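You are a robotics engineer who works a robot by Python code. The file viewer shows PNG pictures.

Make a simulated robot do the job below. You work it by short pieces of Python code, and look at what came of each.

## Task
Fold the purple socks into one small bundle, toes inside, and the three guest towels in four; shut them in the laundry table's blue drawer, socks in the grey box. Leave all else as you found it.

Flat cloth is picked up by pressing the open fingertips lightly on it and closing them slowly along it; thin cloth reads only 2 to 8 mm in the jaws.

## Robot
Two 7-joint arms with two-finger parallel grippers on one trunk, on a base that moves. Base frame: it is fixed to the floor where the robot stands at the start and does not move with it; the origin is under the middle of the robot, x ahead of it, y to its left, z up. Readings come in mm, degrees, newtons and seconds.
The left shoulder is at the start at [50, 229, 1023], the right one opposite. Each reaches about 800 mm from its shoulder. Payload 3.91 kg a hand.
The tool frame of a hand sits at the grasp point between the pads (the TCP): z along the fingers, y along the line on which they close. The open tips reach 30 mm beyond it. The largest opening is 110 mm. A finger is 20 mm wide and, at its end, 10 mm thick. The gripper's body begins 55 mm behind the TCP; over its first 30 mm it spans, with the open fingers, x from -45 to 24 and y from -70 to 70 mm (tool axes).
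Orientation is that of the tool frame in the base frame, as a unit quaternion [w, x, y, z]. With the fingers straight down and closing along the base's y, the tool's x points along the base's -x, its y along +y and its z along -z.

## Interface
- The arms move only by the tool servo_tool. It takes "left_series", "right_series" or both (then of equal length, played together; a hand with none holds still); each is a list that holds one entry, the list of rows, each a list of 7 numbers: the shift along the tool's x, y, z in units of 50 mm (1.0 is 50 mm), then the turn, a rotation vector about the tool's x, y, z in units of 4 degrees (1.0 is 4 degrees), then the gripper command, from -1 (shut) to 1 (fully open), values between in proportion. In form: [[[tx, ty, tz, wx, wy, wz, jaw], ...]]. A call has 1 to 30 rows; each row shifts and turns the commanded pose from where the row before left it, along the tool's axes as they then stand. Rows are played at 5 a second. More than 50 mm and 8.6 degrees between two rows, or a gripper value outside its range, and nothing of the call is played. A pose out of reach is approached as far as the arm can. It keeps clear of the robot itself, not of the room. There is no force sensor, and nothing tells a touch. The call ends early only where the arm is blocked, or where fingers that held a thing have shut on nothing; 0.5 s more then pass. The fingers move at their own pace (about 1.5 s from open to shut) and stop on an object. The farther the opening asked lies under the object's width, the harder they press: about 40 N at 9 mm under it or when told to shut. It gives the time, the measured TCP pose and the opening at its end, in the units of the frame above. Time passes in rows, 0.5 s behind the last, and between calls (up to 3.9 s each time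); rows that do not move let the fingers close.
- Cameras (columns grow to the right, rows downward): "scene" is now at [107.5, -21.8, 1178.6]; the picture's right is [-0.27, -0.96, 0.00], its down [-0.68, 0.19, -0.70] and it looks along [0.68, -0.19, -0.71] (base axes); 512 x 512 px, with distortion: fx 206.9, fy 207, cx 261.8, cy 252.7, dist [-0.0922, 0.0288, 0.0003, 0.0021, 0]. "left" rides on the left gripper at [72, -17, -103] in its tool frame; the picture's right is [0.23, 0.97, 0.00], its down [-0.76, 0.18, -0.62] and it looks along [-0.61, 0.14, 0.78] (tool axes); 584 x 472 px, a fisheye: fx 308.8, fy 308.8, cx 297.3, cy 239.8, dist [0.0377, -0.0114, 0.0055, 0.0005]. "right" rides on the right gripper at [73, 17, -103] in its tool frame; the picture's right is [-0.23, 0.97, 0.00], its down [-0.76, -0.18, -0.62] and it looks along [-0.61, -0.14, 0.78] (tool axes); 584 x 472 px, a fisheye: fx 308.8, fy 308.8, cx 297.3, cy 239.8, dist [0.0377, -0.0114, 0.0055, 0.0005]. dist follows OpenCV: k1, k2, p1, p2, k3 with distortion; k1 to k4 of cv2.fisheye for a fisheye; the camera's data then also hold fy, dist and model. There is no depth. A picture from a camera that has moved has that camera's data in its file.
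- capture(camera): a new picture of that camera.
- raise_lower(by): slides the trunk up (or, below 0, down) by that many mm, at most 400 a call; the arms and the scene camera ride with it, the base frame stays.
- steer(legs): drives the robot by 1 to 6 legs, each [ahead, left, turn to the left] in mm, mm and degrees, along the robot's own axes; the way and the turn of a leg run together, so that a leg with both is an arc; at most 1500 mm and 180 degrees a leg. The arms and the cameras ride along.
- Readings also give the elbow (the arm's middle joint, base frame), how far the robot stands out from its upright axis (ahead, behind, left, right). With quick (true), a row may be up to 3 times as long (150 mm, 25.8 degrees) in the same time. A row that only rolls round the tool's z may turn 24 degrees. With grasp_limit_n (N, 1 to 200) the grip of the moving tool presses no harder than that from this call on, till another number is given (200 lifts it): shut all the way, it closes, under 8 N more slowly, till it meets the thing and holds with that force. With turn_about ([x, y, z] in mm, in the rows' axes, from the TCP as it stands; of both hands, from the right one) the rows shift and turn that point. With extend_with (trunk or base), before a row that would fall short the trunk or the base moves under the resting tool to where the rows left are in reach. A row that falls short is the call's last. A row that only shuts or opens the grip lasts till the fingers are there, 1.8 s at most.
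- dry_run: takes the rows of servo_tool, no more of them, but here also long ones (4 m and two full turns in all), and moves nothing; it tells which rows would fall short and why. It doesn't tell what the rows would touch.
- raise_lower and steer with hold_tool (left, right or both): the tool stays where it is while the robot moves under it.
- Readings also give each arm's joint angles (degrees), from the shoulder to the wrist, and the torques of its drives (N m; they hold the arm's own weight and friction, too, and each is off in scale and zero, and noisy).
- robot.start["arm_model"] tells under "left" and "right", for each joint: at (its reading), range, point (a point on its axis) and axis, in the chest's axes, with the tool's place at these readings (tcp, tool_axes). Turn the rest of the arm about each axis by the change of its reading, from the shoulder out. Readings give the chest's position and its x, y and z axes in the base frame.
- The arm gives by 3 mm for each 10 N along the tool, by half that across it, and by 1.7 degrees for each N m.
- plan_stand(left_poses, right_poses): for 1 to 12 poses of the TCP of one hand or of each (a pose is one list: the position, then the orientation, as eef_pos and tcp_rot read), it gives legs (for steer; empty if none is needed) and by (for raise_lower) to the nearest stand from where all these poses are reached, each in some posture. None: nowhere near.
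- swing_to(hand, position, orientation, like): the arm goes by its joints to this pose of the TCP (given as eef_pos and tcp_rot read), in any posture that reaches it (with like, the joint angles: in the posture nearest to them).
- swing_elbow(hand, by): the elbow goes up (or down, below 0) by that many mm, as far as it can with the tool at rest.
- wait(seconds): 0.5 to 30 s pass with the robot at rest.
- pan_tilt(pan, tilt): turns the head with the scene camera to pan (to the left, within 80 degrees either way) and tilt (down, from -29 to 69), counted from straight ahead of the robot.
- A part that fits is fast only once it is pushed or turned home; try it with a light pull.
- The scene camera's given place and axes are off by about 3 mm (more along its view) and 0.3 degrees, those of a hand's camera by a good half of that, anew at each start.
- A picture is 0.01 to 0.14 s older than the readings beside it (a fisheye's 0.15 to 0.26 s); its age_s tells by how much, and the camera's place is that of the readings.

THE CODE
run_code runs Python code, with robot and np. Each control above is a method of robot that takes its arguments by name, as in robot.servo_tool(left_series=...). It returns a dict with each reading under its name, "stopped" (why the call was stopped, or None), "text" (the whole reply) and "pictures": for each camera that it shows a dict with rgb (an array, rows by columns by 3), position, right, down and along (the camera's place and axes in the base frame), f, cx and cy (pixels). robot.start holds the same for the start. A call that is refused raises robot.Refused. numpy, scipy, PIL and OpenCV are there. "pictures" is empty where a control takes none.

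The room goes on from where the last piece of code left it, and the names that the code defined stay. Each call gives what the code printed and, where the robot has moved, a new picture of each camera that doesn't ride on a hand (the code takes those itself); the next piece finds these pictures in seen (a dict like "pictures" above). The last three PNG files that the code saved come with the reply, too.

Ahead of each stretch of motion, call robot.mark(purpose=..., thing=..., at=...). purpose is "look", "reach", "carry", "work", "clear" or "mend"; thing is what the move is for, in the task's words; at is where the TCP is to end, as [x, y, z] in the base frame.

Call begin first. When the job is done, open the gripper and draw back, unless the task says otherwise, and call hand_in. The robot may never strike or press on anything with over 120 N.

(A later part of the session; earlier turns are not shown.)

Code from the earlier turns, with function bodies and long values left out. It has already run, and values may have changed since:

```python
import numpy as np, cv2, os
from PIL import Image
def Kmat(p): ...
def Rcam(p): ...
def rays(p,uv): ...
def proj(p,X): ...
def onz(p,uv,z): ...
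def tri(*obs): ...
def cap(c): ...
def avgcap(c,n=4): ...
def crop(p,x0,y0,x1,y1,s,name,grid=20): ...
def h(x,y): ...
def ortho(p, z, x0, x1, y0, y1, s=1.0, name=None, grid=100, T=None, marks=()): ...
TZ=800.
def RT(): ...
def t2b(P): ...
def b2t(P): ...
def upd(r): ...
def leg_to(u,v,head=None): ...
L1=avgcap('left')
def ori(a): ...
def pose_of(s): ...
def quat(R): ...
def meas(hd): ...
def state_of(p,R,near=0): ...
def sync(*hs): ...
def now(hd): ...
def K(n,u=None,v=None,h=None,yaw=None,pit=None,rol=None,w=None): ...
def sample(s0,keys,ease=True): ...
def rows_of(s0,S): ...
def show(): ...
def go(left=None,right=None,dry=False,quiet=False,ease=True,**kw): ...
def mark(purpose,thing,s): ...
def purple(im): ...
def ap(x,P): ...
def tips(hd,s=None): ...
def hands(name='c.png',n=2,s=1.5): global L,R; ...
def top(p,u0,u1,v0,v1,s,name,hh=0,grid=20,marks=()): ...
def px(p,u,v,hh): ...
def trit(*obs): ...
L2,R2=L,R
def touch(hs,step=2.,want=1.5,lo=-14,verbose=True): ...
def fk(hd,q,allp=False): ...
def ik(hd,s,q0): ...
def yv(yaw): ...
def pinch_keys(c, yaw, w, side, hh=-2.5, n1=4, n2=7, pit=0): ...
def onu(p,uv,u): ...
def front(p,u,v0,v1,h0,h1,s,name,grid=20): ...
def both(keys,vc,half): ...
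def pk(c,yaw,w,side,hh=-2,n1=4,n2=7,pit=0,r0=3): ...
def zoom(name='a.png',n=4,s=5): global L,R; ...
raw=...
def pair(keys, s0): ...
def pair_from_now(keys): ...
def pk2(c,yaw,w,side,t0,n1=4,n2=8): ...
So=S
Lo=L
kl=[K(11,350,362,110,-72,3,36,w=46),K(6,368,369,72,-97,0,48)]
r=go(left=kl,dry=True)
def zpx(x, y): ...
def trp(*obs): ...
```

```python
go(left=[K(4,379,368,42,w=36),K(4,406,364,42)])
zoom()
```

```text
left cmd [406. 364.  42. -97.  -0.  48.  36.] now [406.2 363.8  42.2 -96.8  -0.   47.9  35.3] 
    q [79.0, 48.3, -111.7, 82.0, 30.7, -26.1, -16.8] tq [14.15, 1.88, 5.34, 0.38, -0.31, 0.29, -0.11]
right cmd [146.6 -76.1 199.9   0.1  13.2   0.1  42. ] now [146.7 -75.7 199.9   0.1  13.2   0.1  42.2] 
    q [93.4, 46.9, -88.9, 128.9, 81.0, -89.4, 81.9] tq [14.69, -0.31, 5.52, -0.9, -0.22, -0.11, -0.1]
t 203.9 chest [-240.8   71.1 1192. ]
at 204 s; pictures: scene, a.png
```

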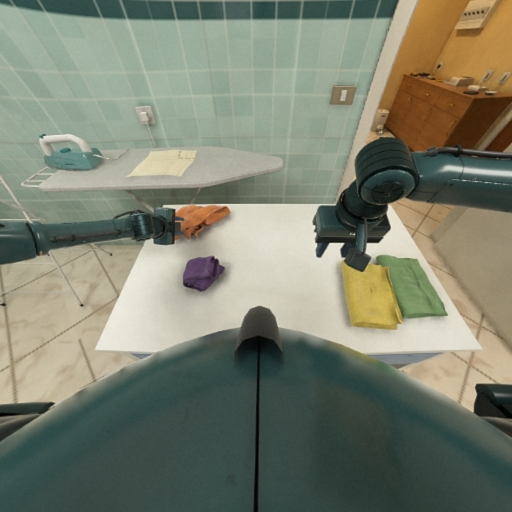

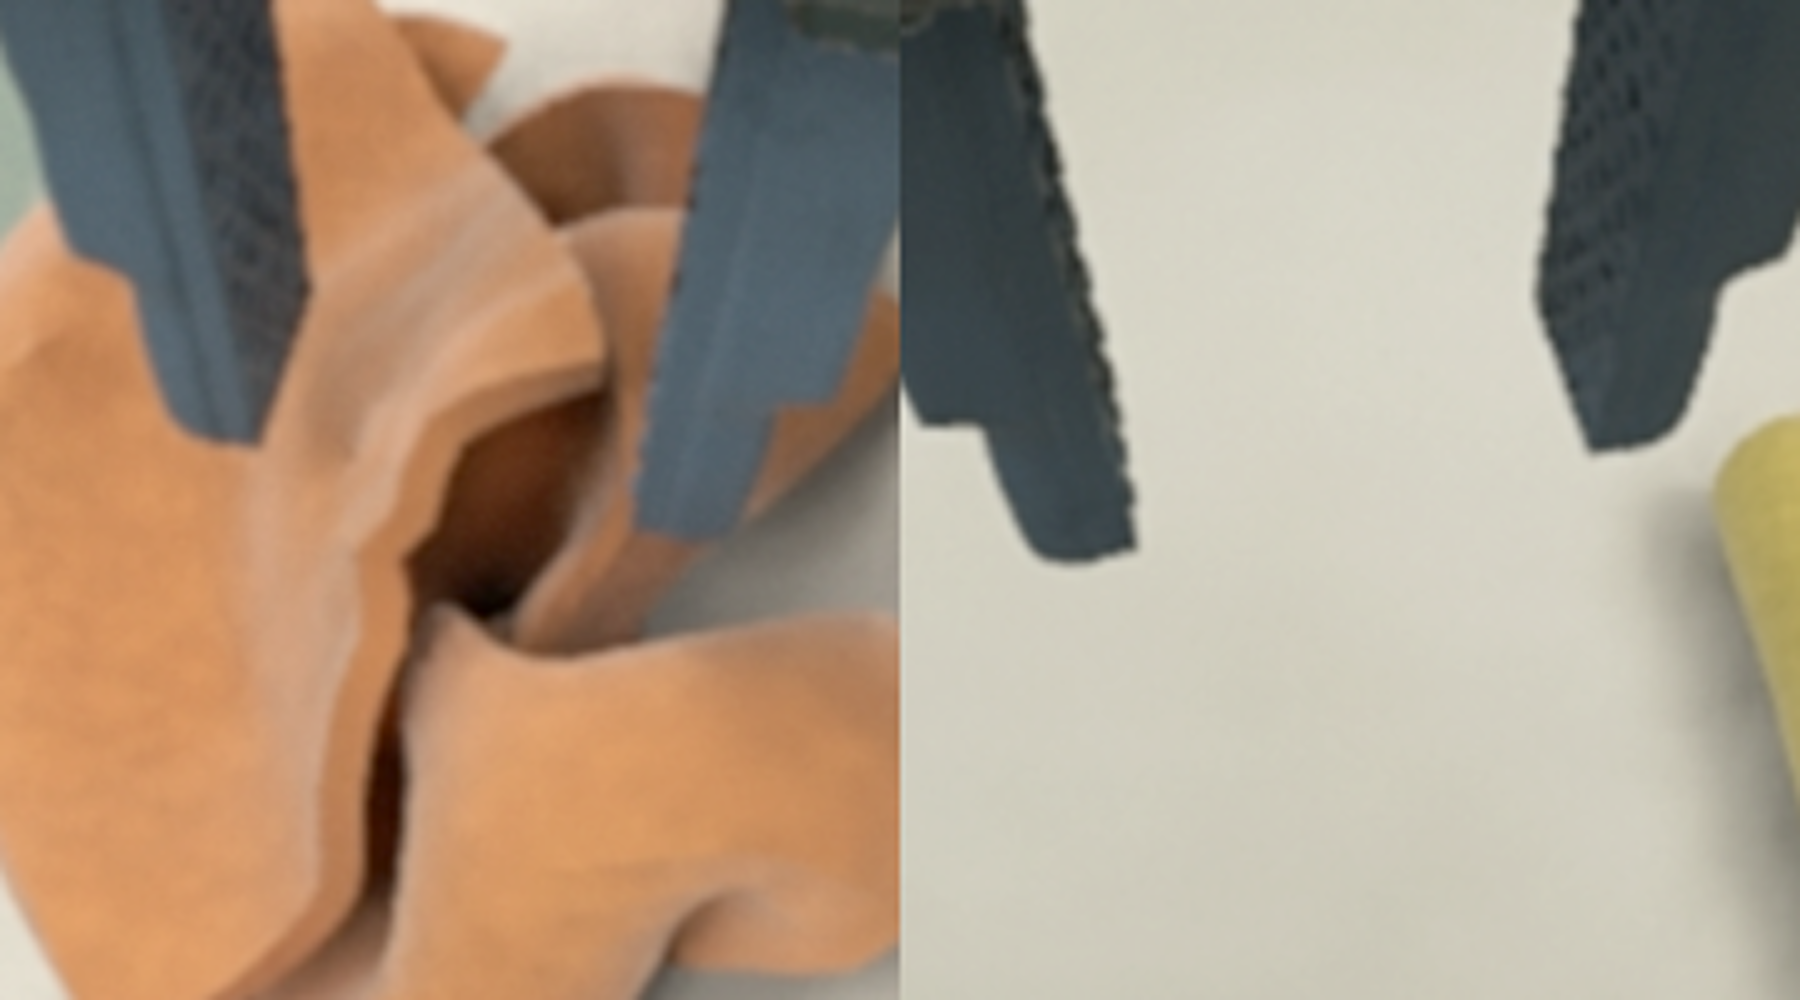

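```python
go(left=[K(6,403,364,34,w=0),K(2)],ease=False)
zoom()
```

```text
left cmd [403. 364.  34. -97.  -0.  48.   0.] now [403.5 364.   33.9 -96.9   0.   48.1   3.1] 
    q [77.4, 48.2, -110.8, 81.6, 28.7, -25.9, -15.7] tq [13.51, 2.44, 5.41, 0.25, -0.32, 0.23, -0.08]
right cmd [146.6 -76.1 199.9   0.1  13.2   0.1  42. ] now [146.7 -75.7 199.9   0.1  13.2   0.1  42.2] 
    q [93.4, 46.9, -88.9, 128.9, 81.0, -89.4, 81.9] tq [14.89, -0.33, 5.5, -0.83, -0.22, -0.1, -0.1]
t 205.9 chest [-240.9   71.1 1192. ]
at 206 s; pictures: scene, a.png
```

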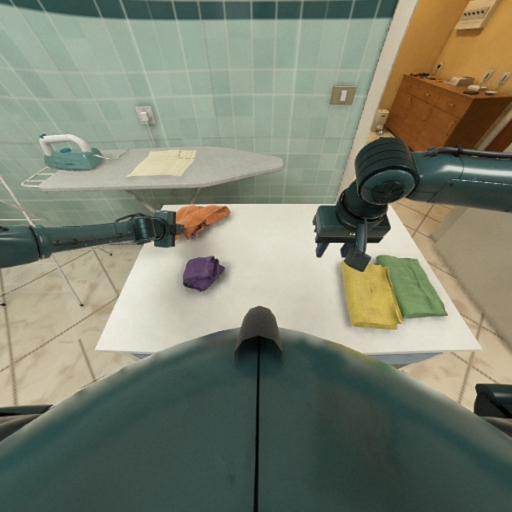

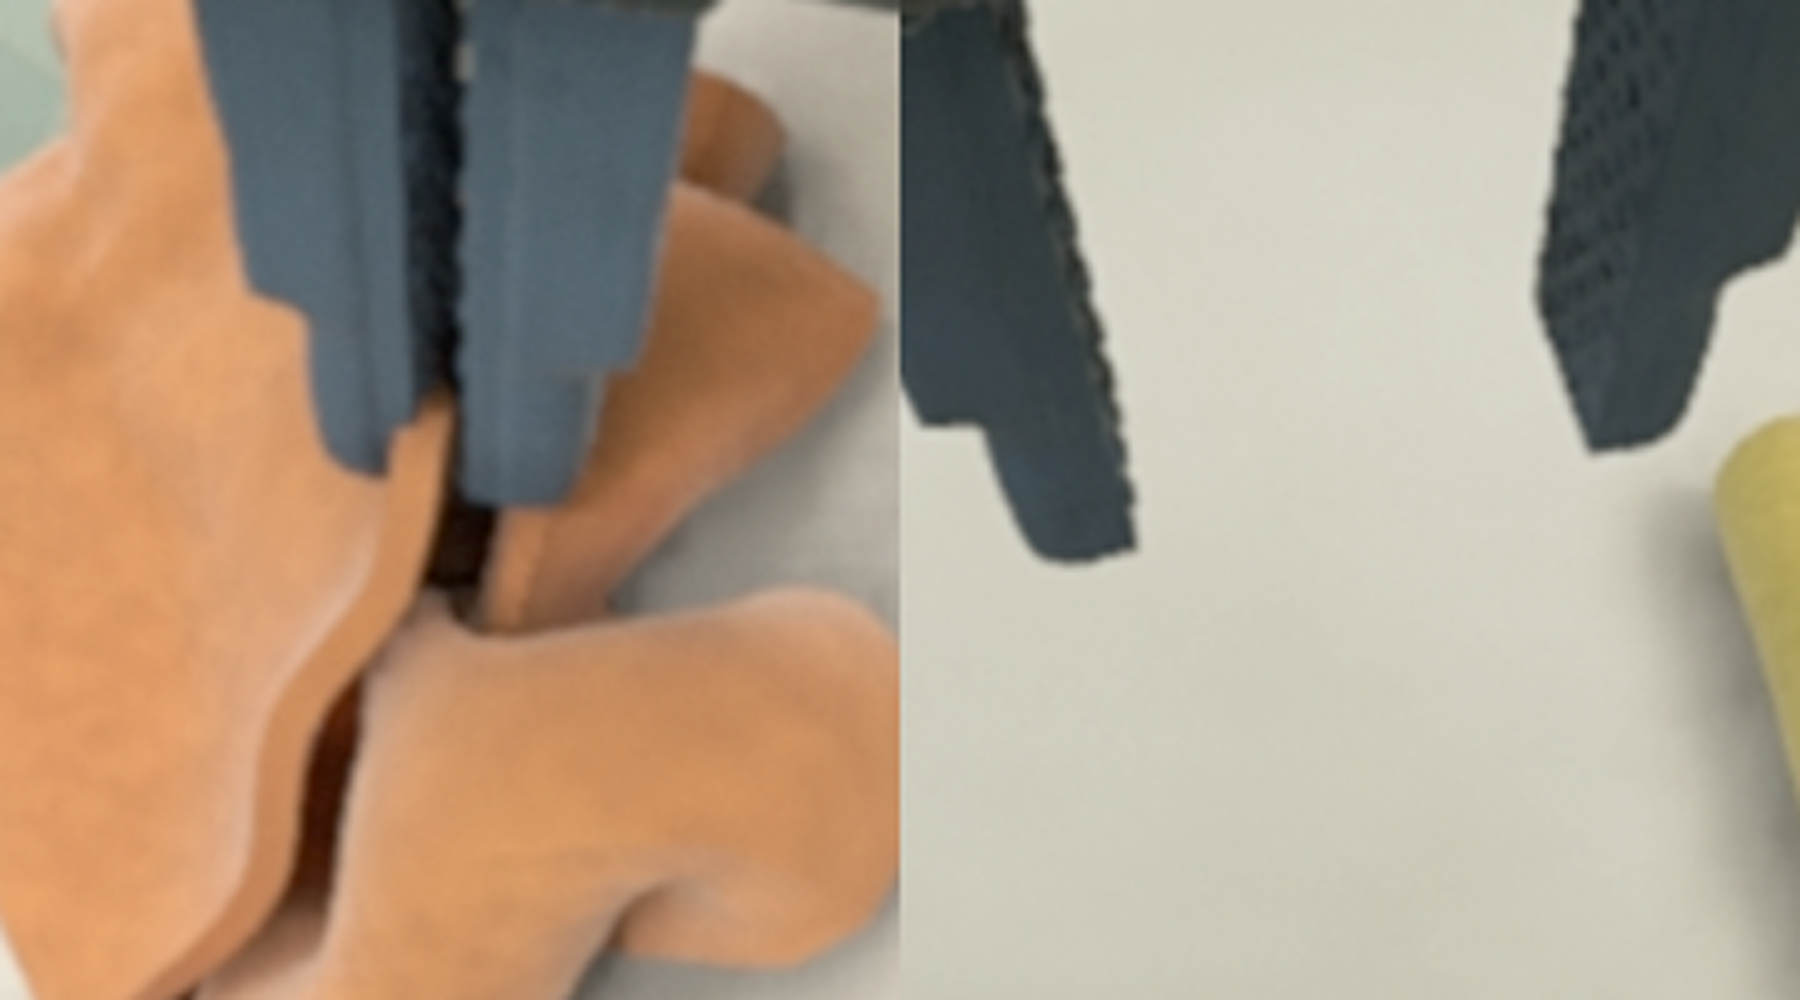

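```python
kl=[K(5,405,340,150,-95,0,44),K(9,380,90,340,-90,0,35)]
kr=[K(14,140,-170,200,0,13,0)]
r=go(left=kl,right=kr,dry=True)
if 'every row' in r['text']:
    mark('work','orange guest towel',[380,90,340,-90,0,35])
    go(left=kl,right=kr)
    hands(n=1); S=avgcap('scene',1); crop(S,140,110,360,300,5,'a.png')
```

```text
left rows 14 max step 44.5 mm 1.4 deg
right rows 14 max step 8.6 mm 0.0 deg
every row is in reach
left cmd [380.  90. 340. -90.   0.  35.   0.] now [379.5  90.1 340.4 -90.1   0.2  35.2   3.1] 
    q [114.8, 11.7, -103.3, 75.6, 83.7, -72.5, -23.9] tq [15.18, 2.04, 5.31, -2.56, -0.64, 0.35, -0.05]
right cmd [ 140. -170.  200.    0.   13.    0.   42.] now [ 140.6 -169.7  200.2    0.1   13.2   -0.    42.2] 
    q [92.1, 66.9, -87.4, 132.6, 81.6, -87.3, 65.7] tq [11.38, -1.01, 5.12, -0.42, -0.28, 0.0, -0.05]
t 209.2 chest [-240.8   71.2 1192.5]
at 210 s; pictures: scene, c.png, a.png
```

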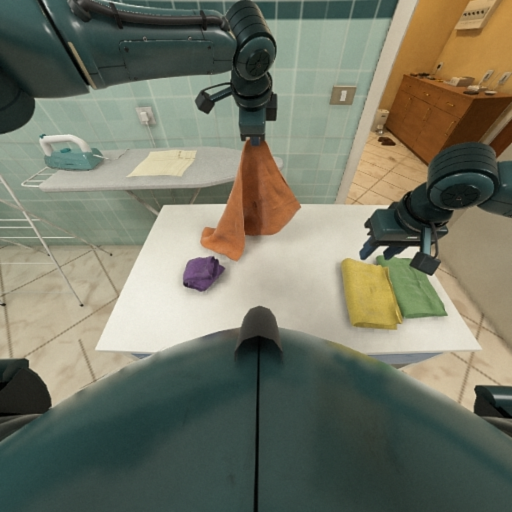

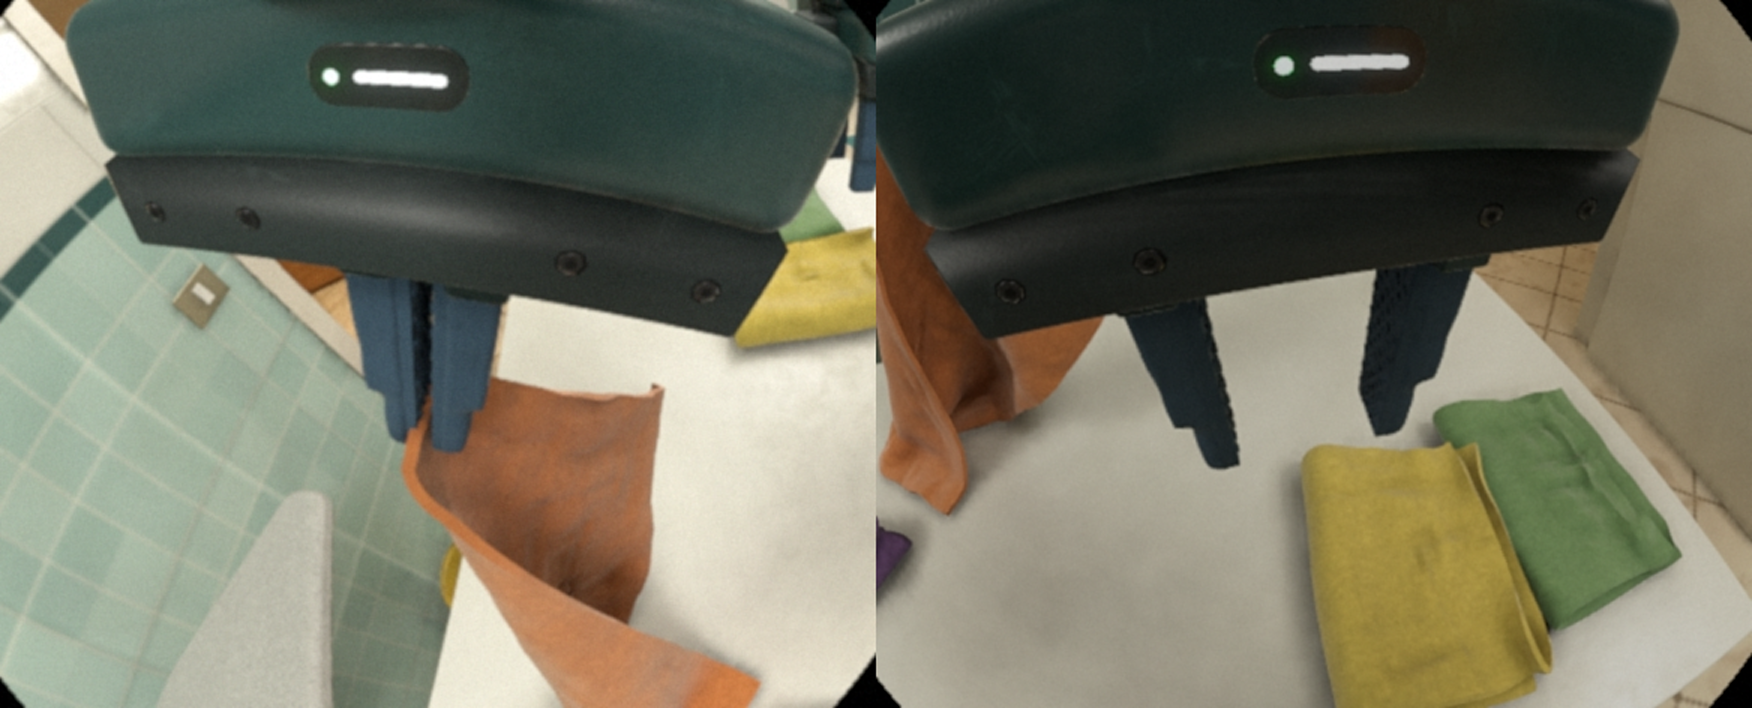

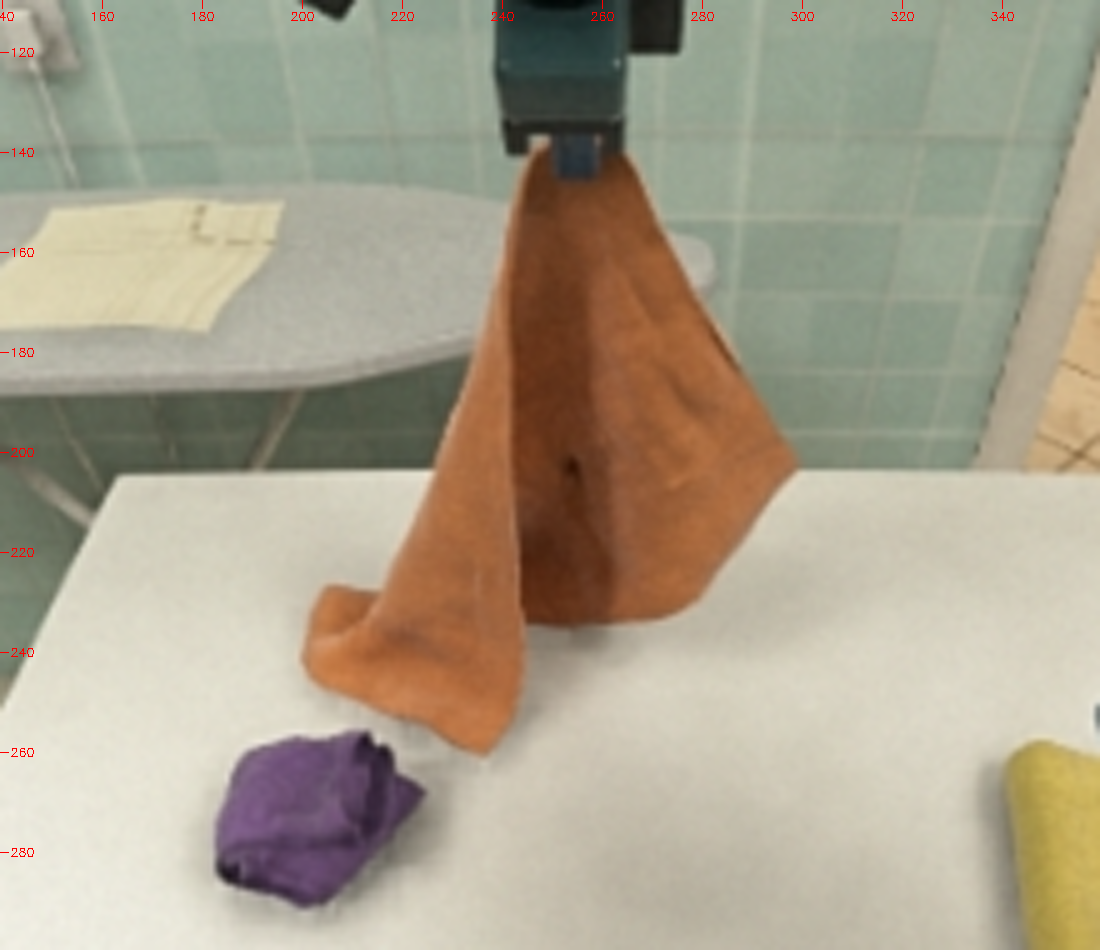

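```python
L=avgcap('left',2);R=avgcap('right',2);S=avgcap('scene',3)
def fl(x,y): return (583-x/1.5,471-y/1.5)
print(trp((L,fl(661,386)),(S,(299,202.5))))
Image.fromarray(np.hstack([raw(L,370,-20,110,70,6),raw(S,370,-20,110,70,6)])).save('a.png')
print(px(L,370,-20,110),px(S,370,-20,110))
```

```text
(array([333.4, -25.6, 190.8]), array([8.6, 8.6]))
[161.1 172.8] [290.3 218.2]
at 214 s; pictures: a.png
```

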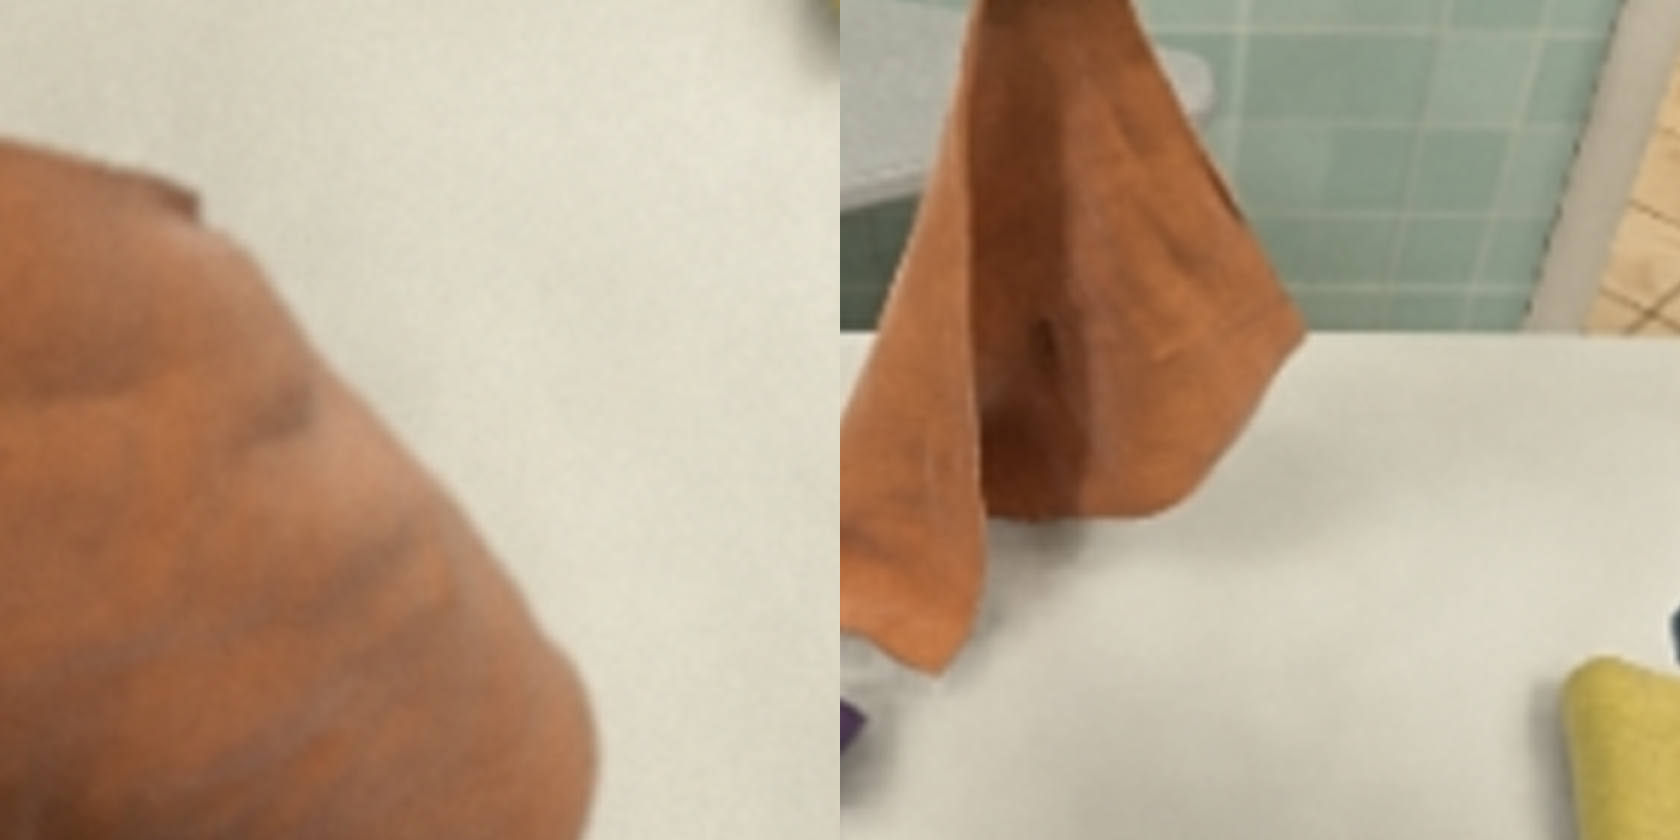

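```python
La=cap('left'); hands(n=2); S=avgcap('scene',3); crop(S,180,120,340,280,6,'a.png')
print(np.abs(La['rgb'].astype(int)-L['rgb']).max(2).__gt__(40).sum())
```

```text
0
at 214 s; pictures: c.png, a.png
```

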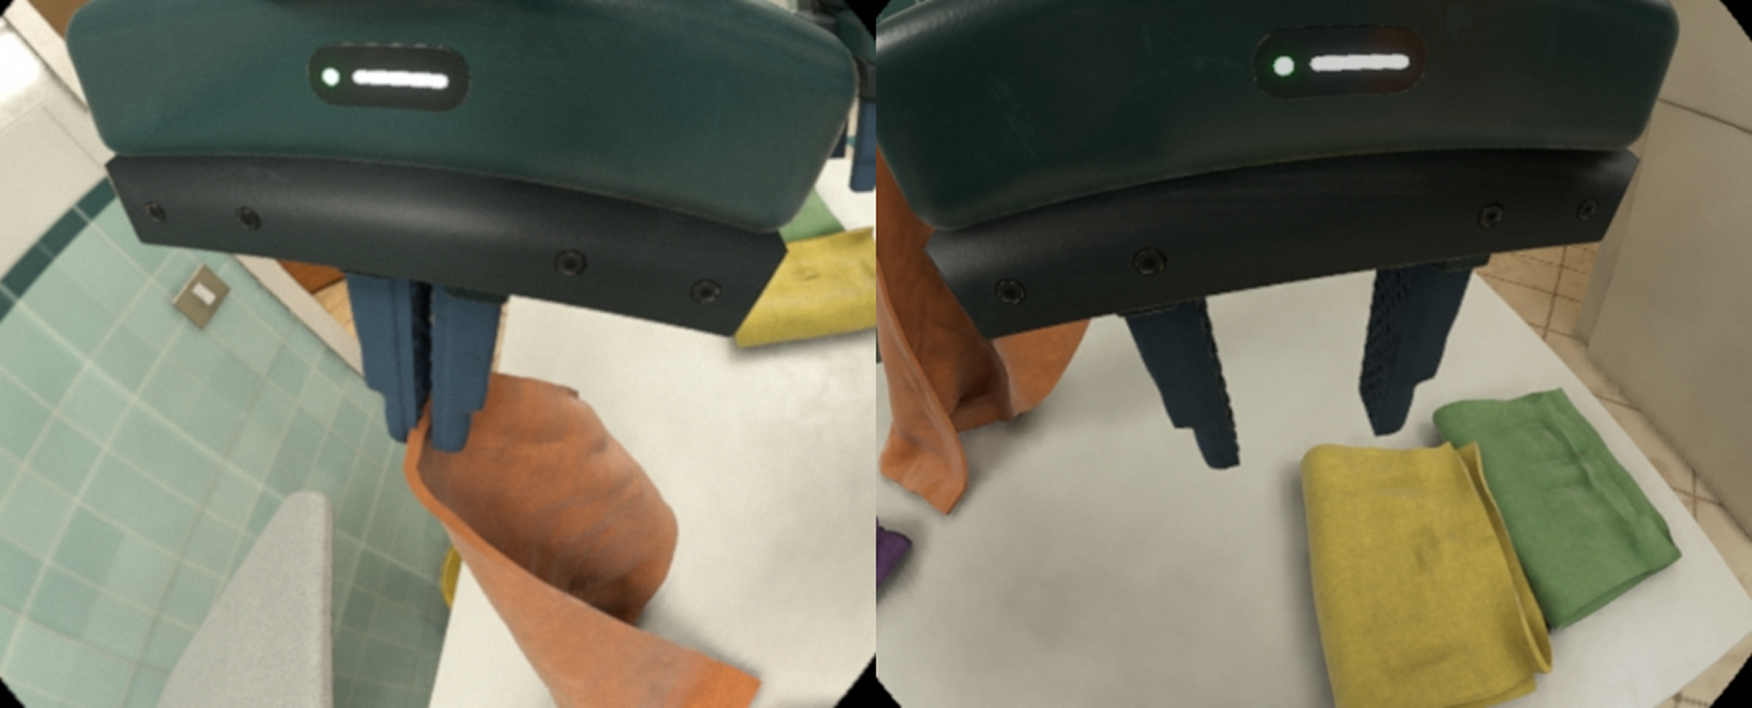

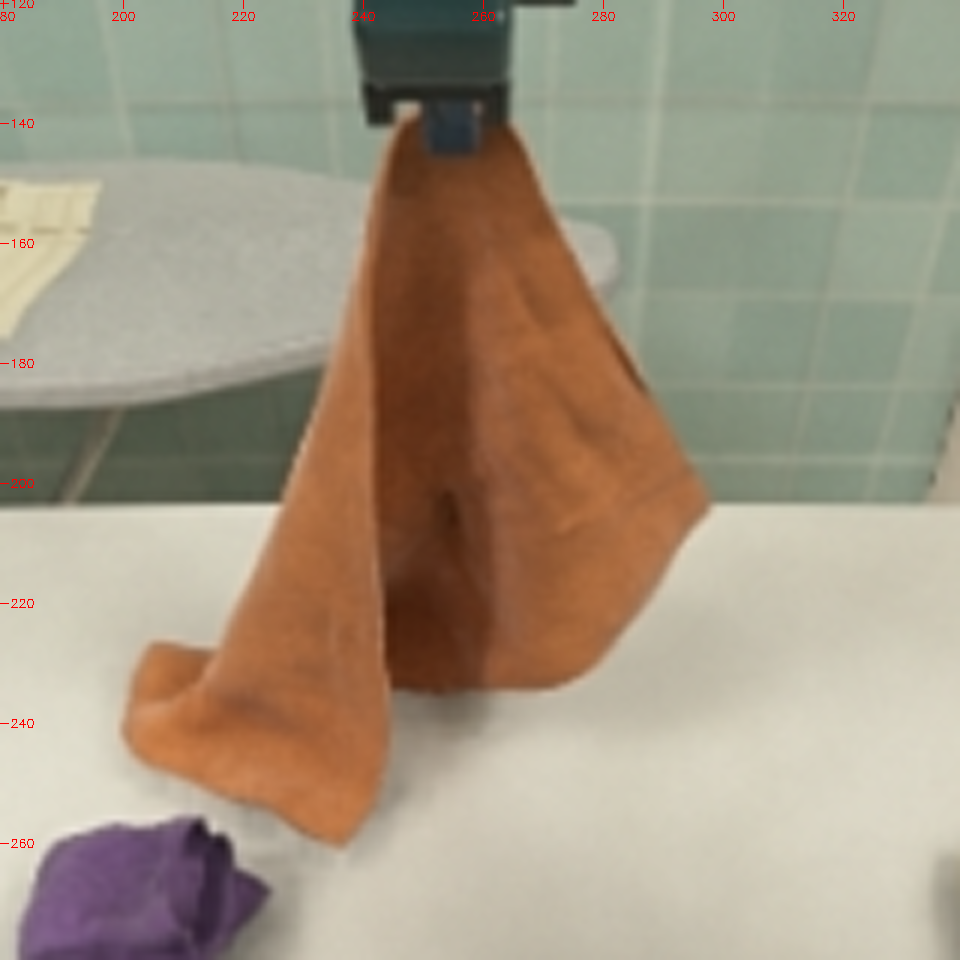

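```python
print('E',trp((L,fl(578,393)),(S,(298,204.5))))
def curve_match(pA,ptsA,pB,polyB):
    polyB=np.array(polyB,float); t=np.linspace(0,len(polyB)-1,400); B=np.c_[np.interp(t,range(len(polyB)),polyB[:,0]),np.interp(t,range(len(polyB)),polyB[:,1])]
    for a in ptsA:
        rs=[trp((pA,a),(pB,b)) for b in B]; i=np.argmin([r_[1].sum() for r_ in rs]); print(a,rs[i])
curve_match(S,[(293,210),(289,217),(283,225),(278,231)],L,[fl(*x) for x in [(578,398),(592,408),(610,440),(640,478),(662,505),(677,530),(676,560),(660,595),(640,615)]])
curve_match(S,[(292,194),(285,181),(275,161)],L,[fl(*x) for x in [(578,391),(555,385),(530,379),(495,374)]])
```

```text
E (array([401.9, -48.7, 145.8]), array([6.9, 6.9]))
(293, 210) (array([388.4, -28.4, 128.2]), array([0., 0.]))
(289, 217) (array([380.5, -17.1, 106. ]), array([0.1, 0.1]))
(283, 225) (array([365.8,   1.5,  84.7]), array([0., 0.]))
(278, 231) (array([353.4,  17.5,  69.8]), array([0.1, 0.1]))
(292, 194) (array([386. , -20.2, 191.9]), array([2.8, 2.8]))
(285, 181) (array([377.5,   6.8, 237.1]), array([0., 0.]))
(275, 161) (array([382.6,  36.6, 291.9]), array([0., 0.]))
at 214 s; pictures: none, as the robot has not moved
```

```python
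kl=[K(14,265,80,365,-100,0,30)]
kr=[K(14,250,-135,245,78,42,0,w=56)]
r=go(left=kl,right=kr,dry=True)
if 'every row' in r['text']:
    mark('reach','orange guest towel',[275,-40,175,78,42,0])
    go(left=kl,right=kr)
```

```text
left rows 14 max step 10.5 mm 1.0 deg
right rows 14 max step 10.9 mm 7.6 deg
every row is in reach
left cmd [ 265.   80.  365. -100.    0.   30.    0.] now [265.5  80.5 364.8 -99.7   0.2  30.2   3.1] 
    q [120.9, 19.8, -96.9, 97.4, 91.3, -78.4, -20.9] tq [12.74, 1.26, 5.46, -2.64, -0.56, 0.24, -0.14]
right cmd [ 250. -135.  245.   78.   42.    0.   56.] now [ 250.4 -133.8  245.4   78.3   42.1   -0.2   54.9] 
    q [85.0, 64.4, -80.6, 98.6, 119.4, -65.6, -49.6] tq [15.24, 0.28, 6.81, -0.13, 0.2, 0.3, -0.05]
t 217.1 chest [-240.7   71.3 1192.2]
at 217 s; pictures: scene
```

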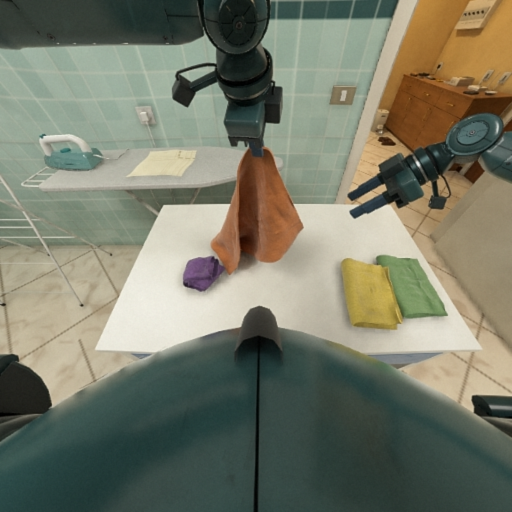

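```python
hands(n=2); S=avgcap('scene',3); crop(S,170,120,370,300,5,'a.png')
```

```text
at 218 s; pictures: c.png, a.png
```

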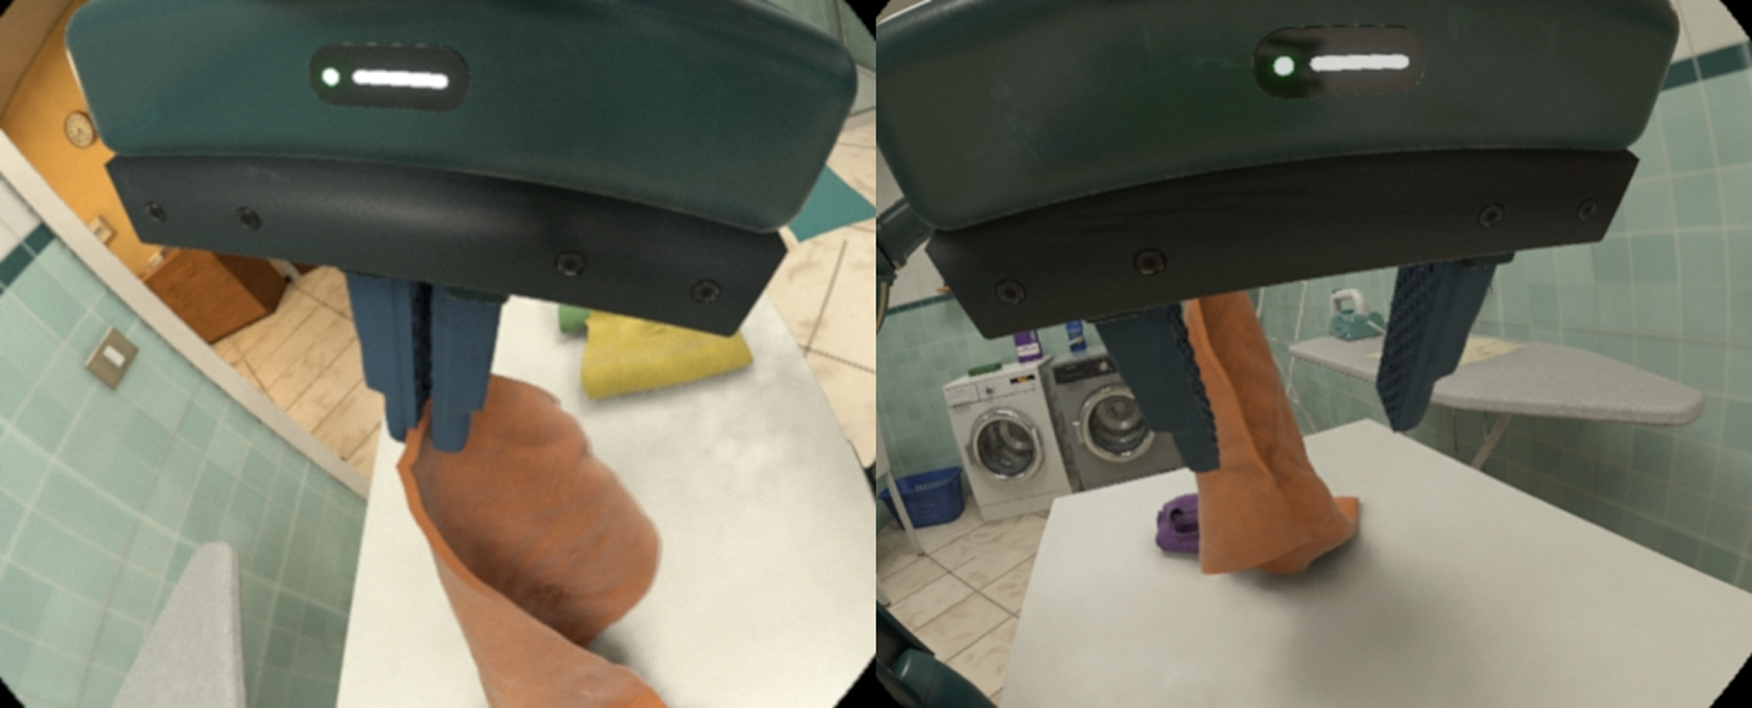

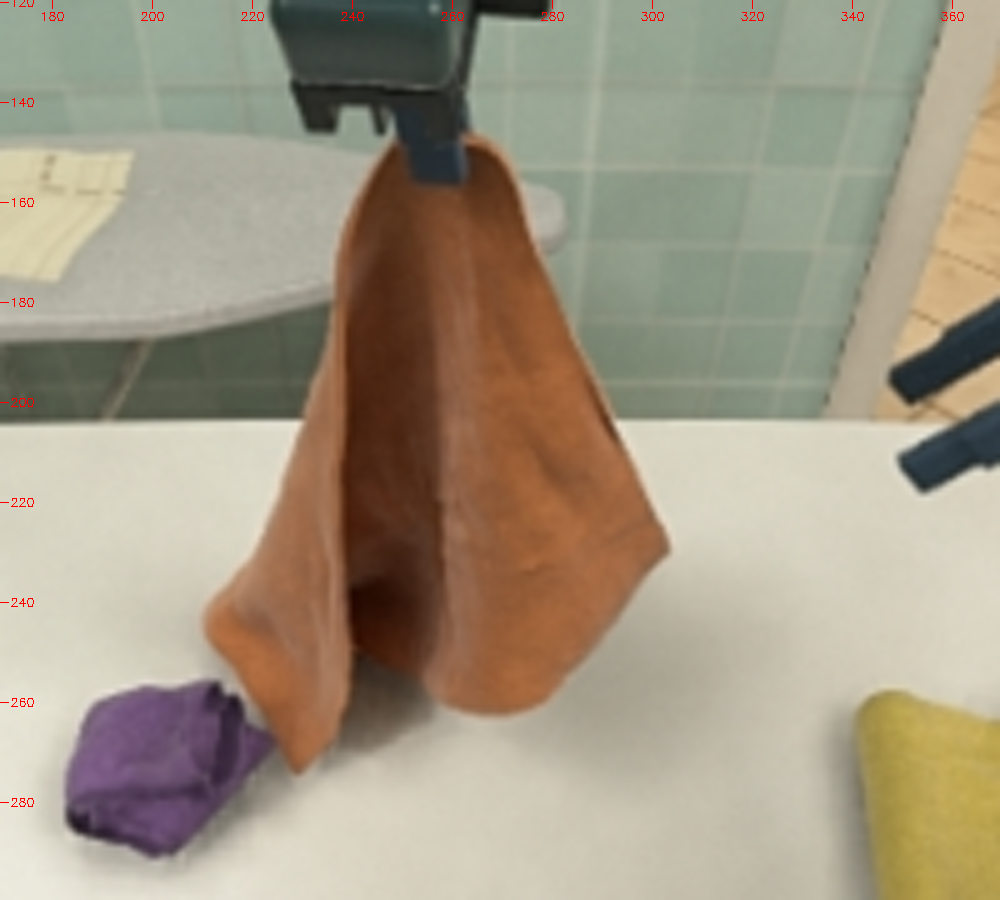

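```python
R=avgcap('right',6)
im=R['rgb'][::-1,::-1][190:400,190:350].astype(float); im=(255*np.clip(im/170,0,1)**.9).astype(np.uint8)
im=cv2.resize(im,None,fx=5,fy=5,interpolation=cv2.INTER_CUBIC)
def rz(p): return ((583-p[0]-190+.5)*5,(471-p[1]-190+.5)*5)
for a,col in (((303.5,229.5),(0,0,255)),((293,204),(0,255,0)),((290,246),(255,255,0))):
    d=rays(S,a)[0]
    for t in range(400,760,10):
        q=rz(proj(R,S['position']+d*t)[0]); cv2.circle(im,(int(q[0]),int(q[1])),1,col,-1)
Image.fromarray(im).save('a.png')
print('E L-S',trp((L,fl(558,403)),(S,(303.5,229.5))))
```

```text
E L-S (array([260.6, -45.2, 175. ]), array([10.6, 10.6]))
at 218 s; pictures: a.png
```

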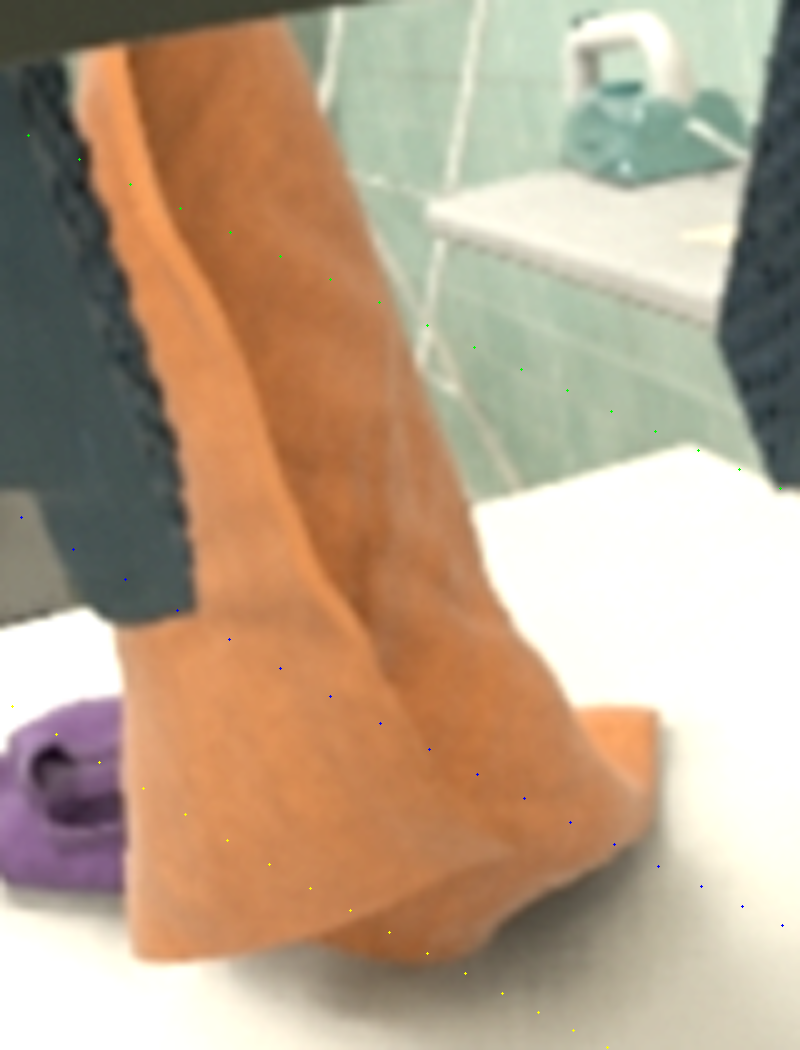

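```python
show()
hands(n=4)
S=avgcap('scene',4)
crop(S,200,130,380,330,5,'a.png')
```

```text
left cmd [ 265.   80.  365. -100.    0.   30.    0.] now [265.5  80.5 364.8 -99.7   0.2  30.2   3.1] 
    q [120.9, 19.8, -96.9, 97.4, 91.3, -78.4, -20.9] tq [12.74, 1.26, 5.46, -2.64, -0.56, 0.24, -0.14]
right cmd [ 250. -135.  245.   78.   42.    0.   56.] now [ 250.4 -133.8  245.4   78.3   42.1   -0.2   54.9] 
    q [85.0, 64.4, -80.6, 98.6, 119.4, -65.6, -49.6] tq [15.24, 0.28, 6.81, -0.13, 0.2, 0.3, -0.05]
t 217.1 chest [-240.7   71.3 1192.2]
at 218 s; pictures: c.png, a.png
```

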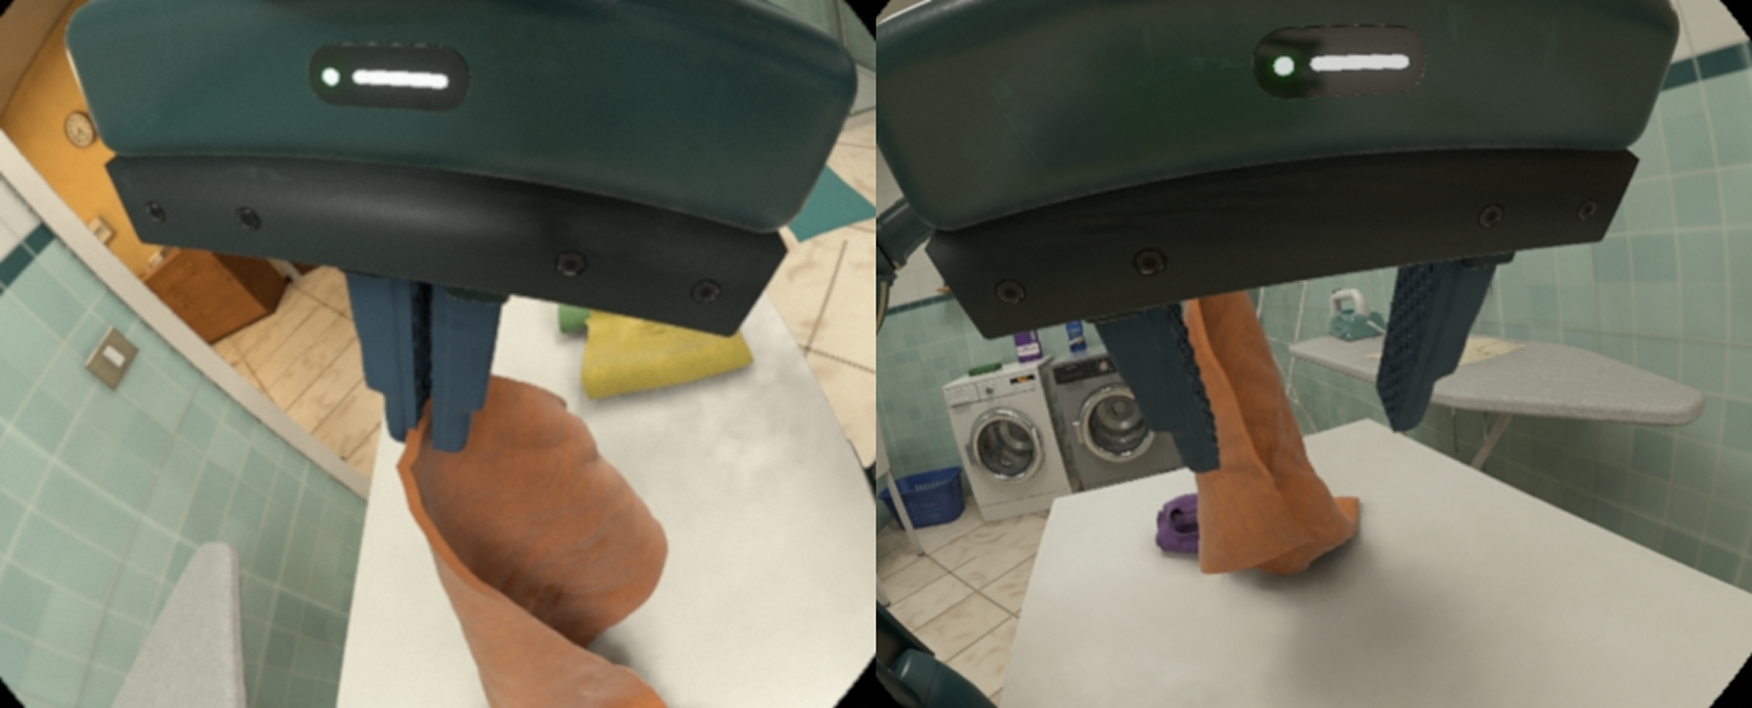

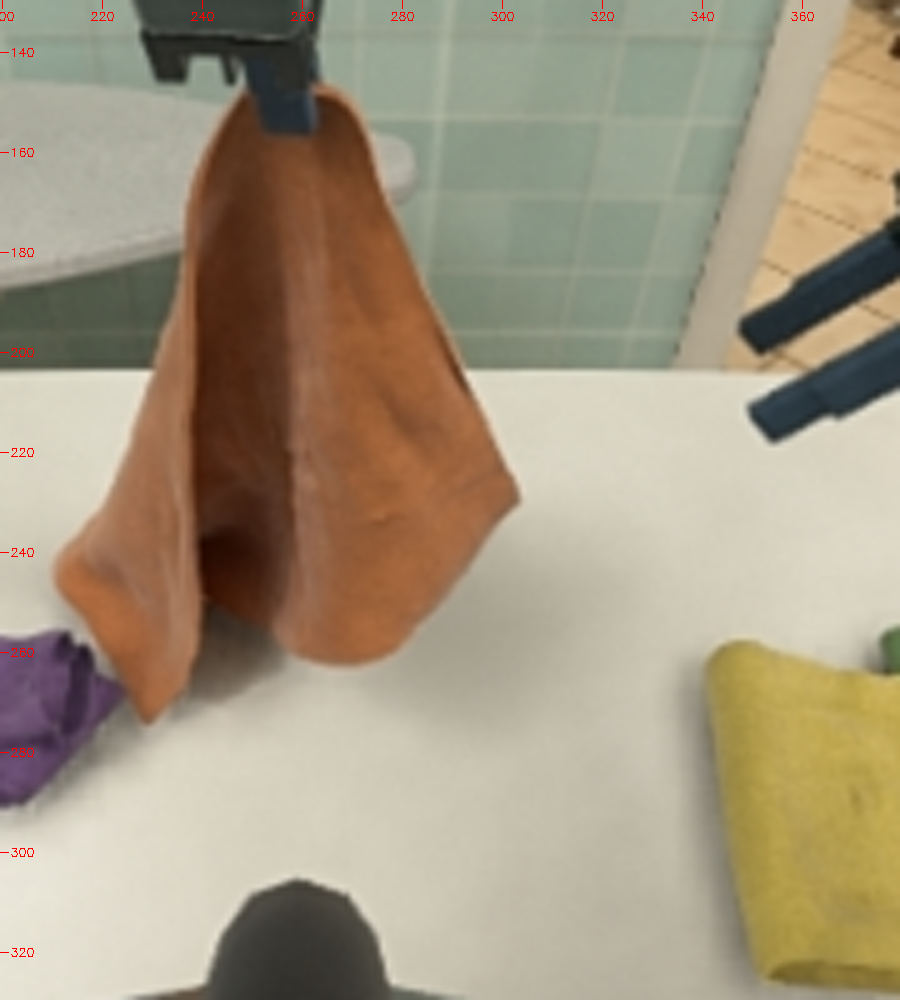

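```python
R=avgcap('right',8);L=avgcap('left',8);S=avgcap('scene',8)
def enh(im,g=.8):
    im=im.astype(float); m=cv2.GaussianBlur(im,(0,0),8); im=np.clip(im+1.2*(im-m),0,255)
    return (255*(im/255)**g).astype(np.uint8)
a=cv2.resize(np.ascontiguousarray(R['rgb'][::-1,::-1][190:400,190:350]),None,fx=5,fy=5,interpolation=cv2.INTER_CUBIC)
Image.fromarray(enh(a)).save('a.png')
b=cv2.resize(np.ascontiguousarray(L['rgb'][::-1,::-1][230:471,250:470]),None,fx=4,fy=4,interpolation=cv2.INTER_CUBIC)
Image.fromarray(enh(b)).save('b.png')
c=cv2.resize(np.ascontiguousarray(S['rgb'][140:280,230:330]),None,fx=8,fy=8,interpolation=cv2.INTER_CUBIC)
Image.fromarray(enh(c)).save('c.png')
def rp(x,y): return (583-(190+(x+.5)/5-.5),471-(190+(y+.5)/5-.5))
print(trp((R,rp(510,850)),(S,(303.5,229.5))))
print(trp((R,rp(140,955)),(S,(303.5,229.5))))
print(trp((R,rp(510,850)),(L,fl(558,403))))
print(trp((R,rp(140,955)),(L,fl(558,403))))
print(trp((S,(303.5,229.5)),(L,fl(558,403))))
print(b2t(R['position'])-[0,0,TZ],b2t(L['position'])-[0,0,TZ],b2t(S['position'])-[0,0,TZ])
```

```text
(array([275.7, -45.4, 144. ]), array([4.7, 4.7]))
(array([224. , -44.8, 165.8]), array([26.7, 26.7]))
(array([267.7, -69.7, 157.7]), array([2.6, 2.6]))
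(array([236.6, -65.4, 163.5]), array([31.7, 31.7]))
(array([260.6, -45.2, 175. ]), array([10.6, 10.6]))
[ 203.1 -269.9  296.3] [197.4 166.8 470.2] [-134.4   71.1  540.6]
at 218 s; pictures: a.png, b.png, c.png
```

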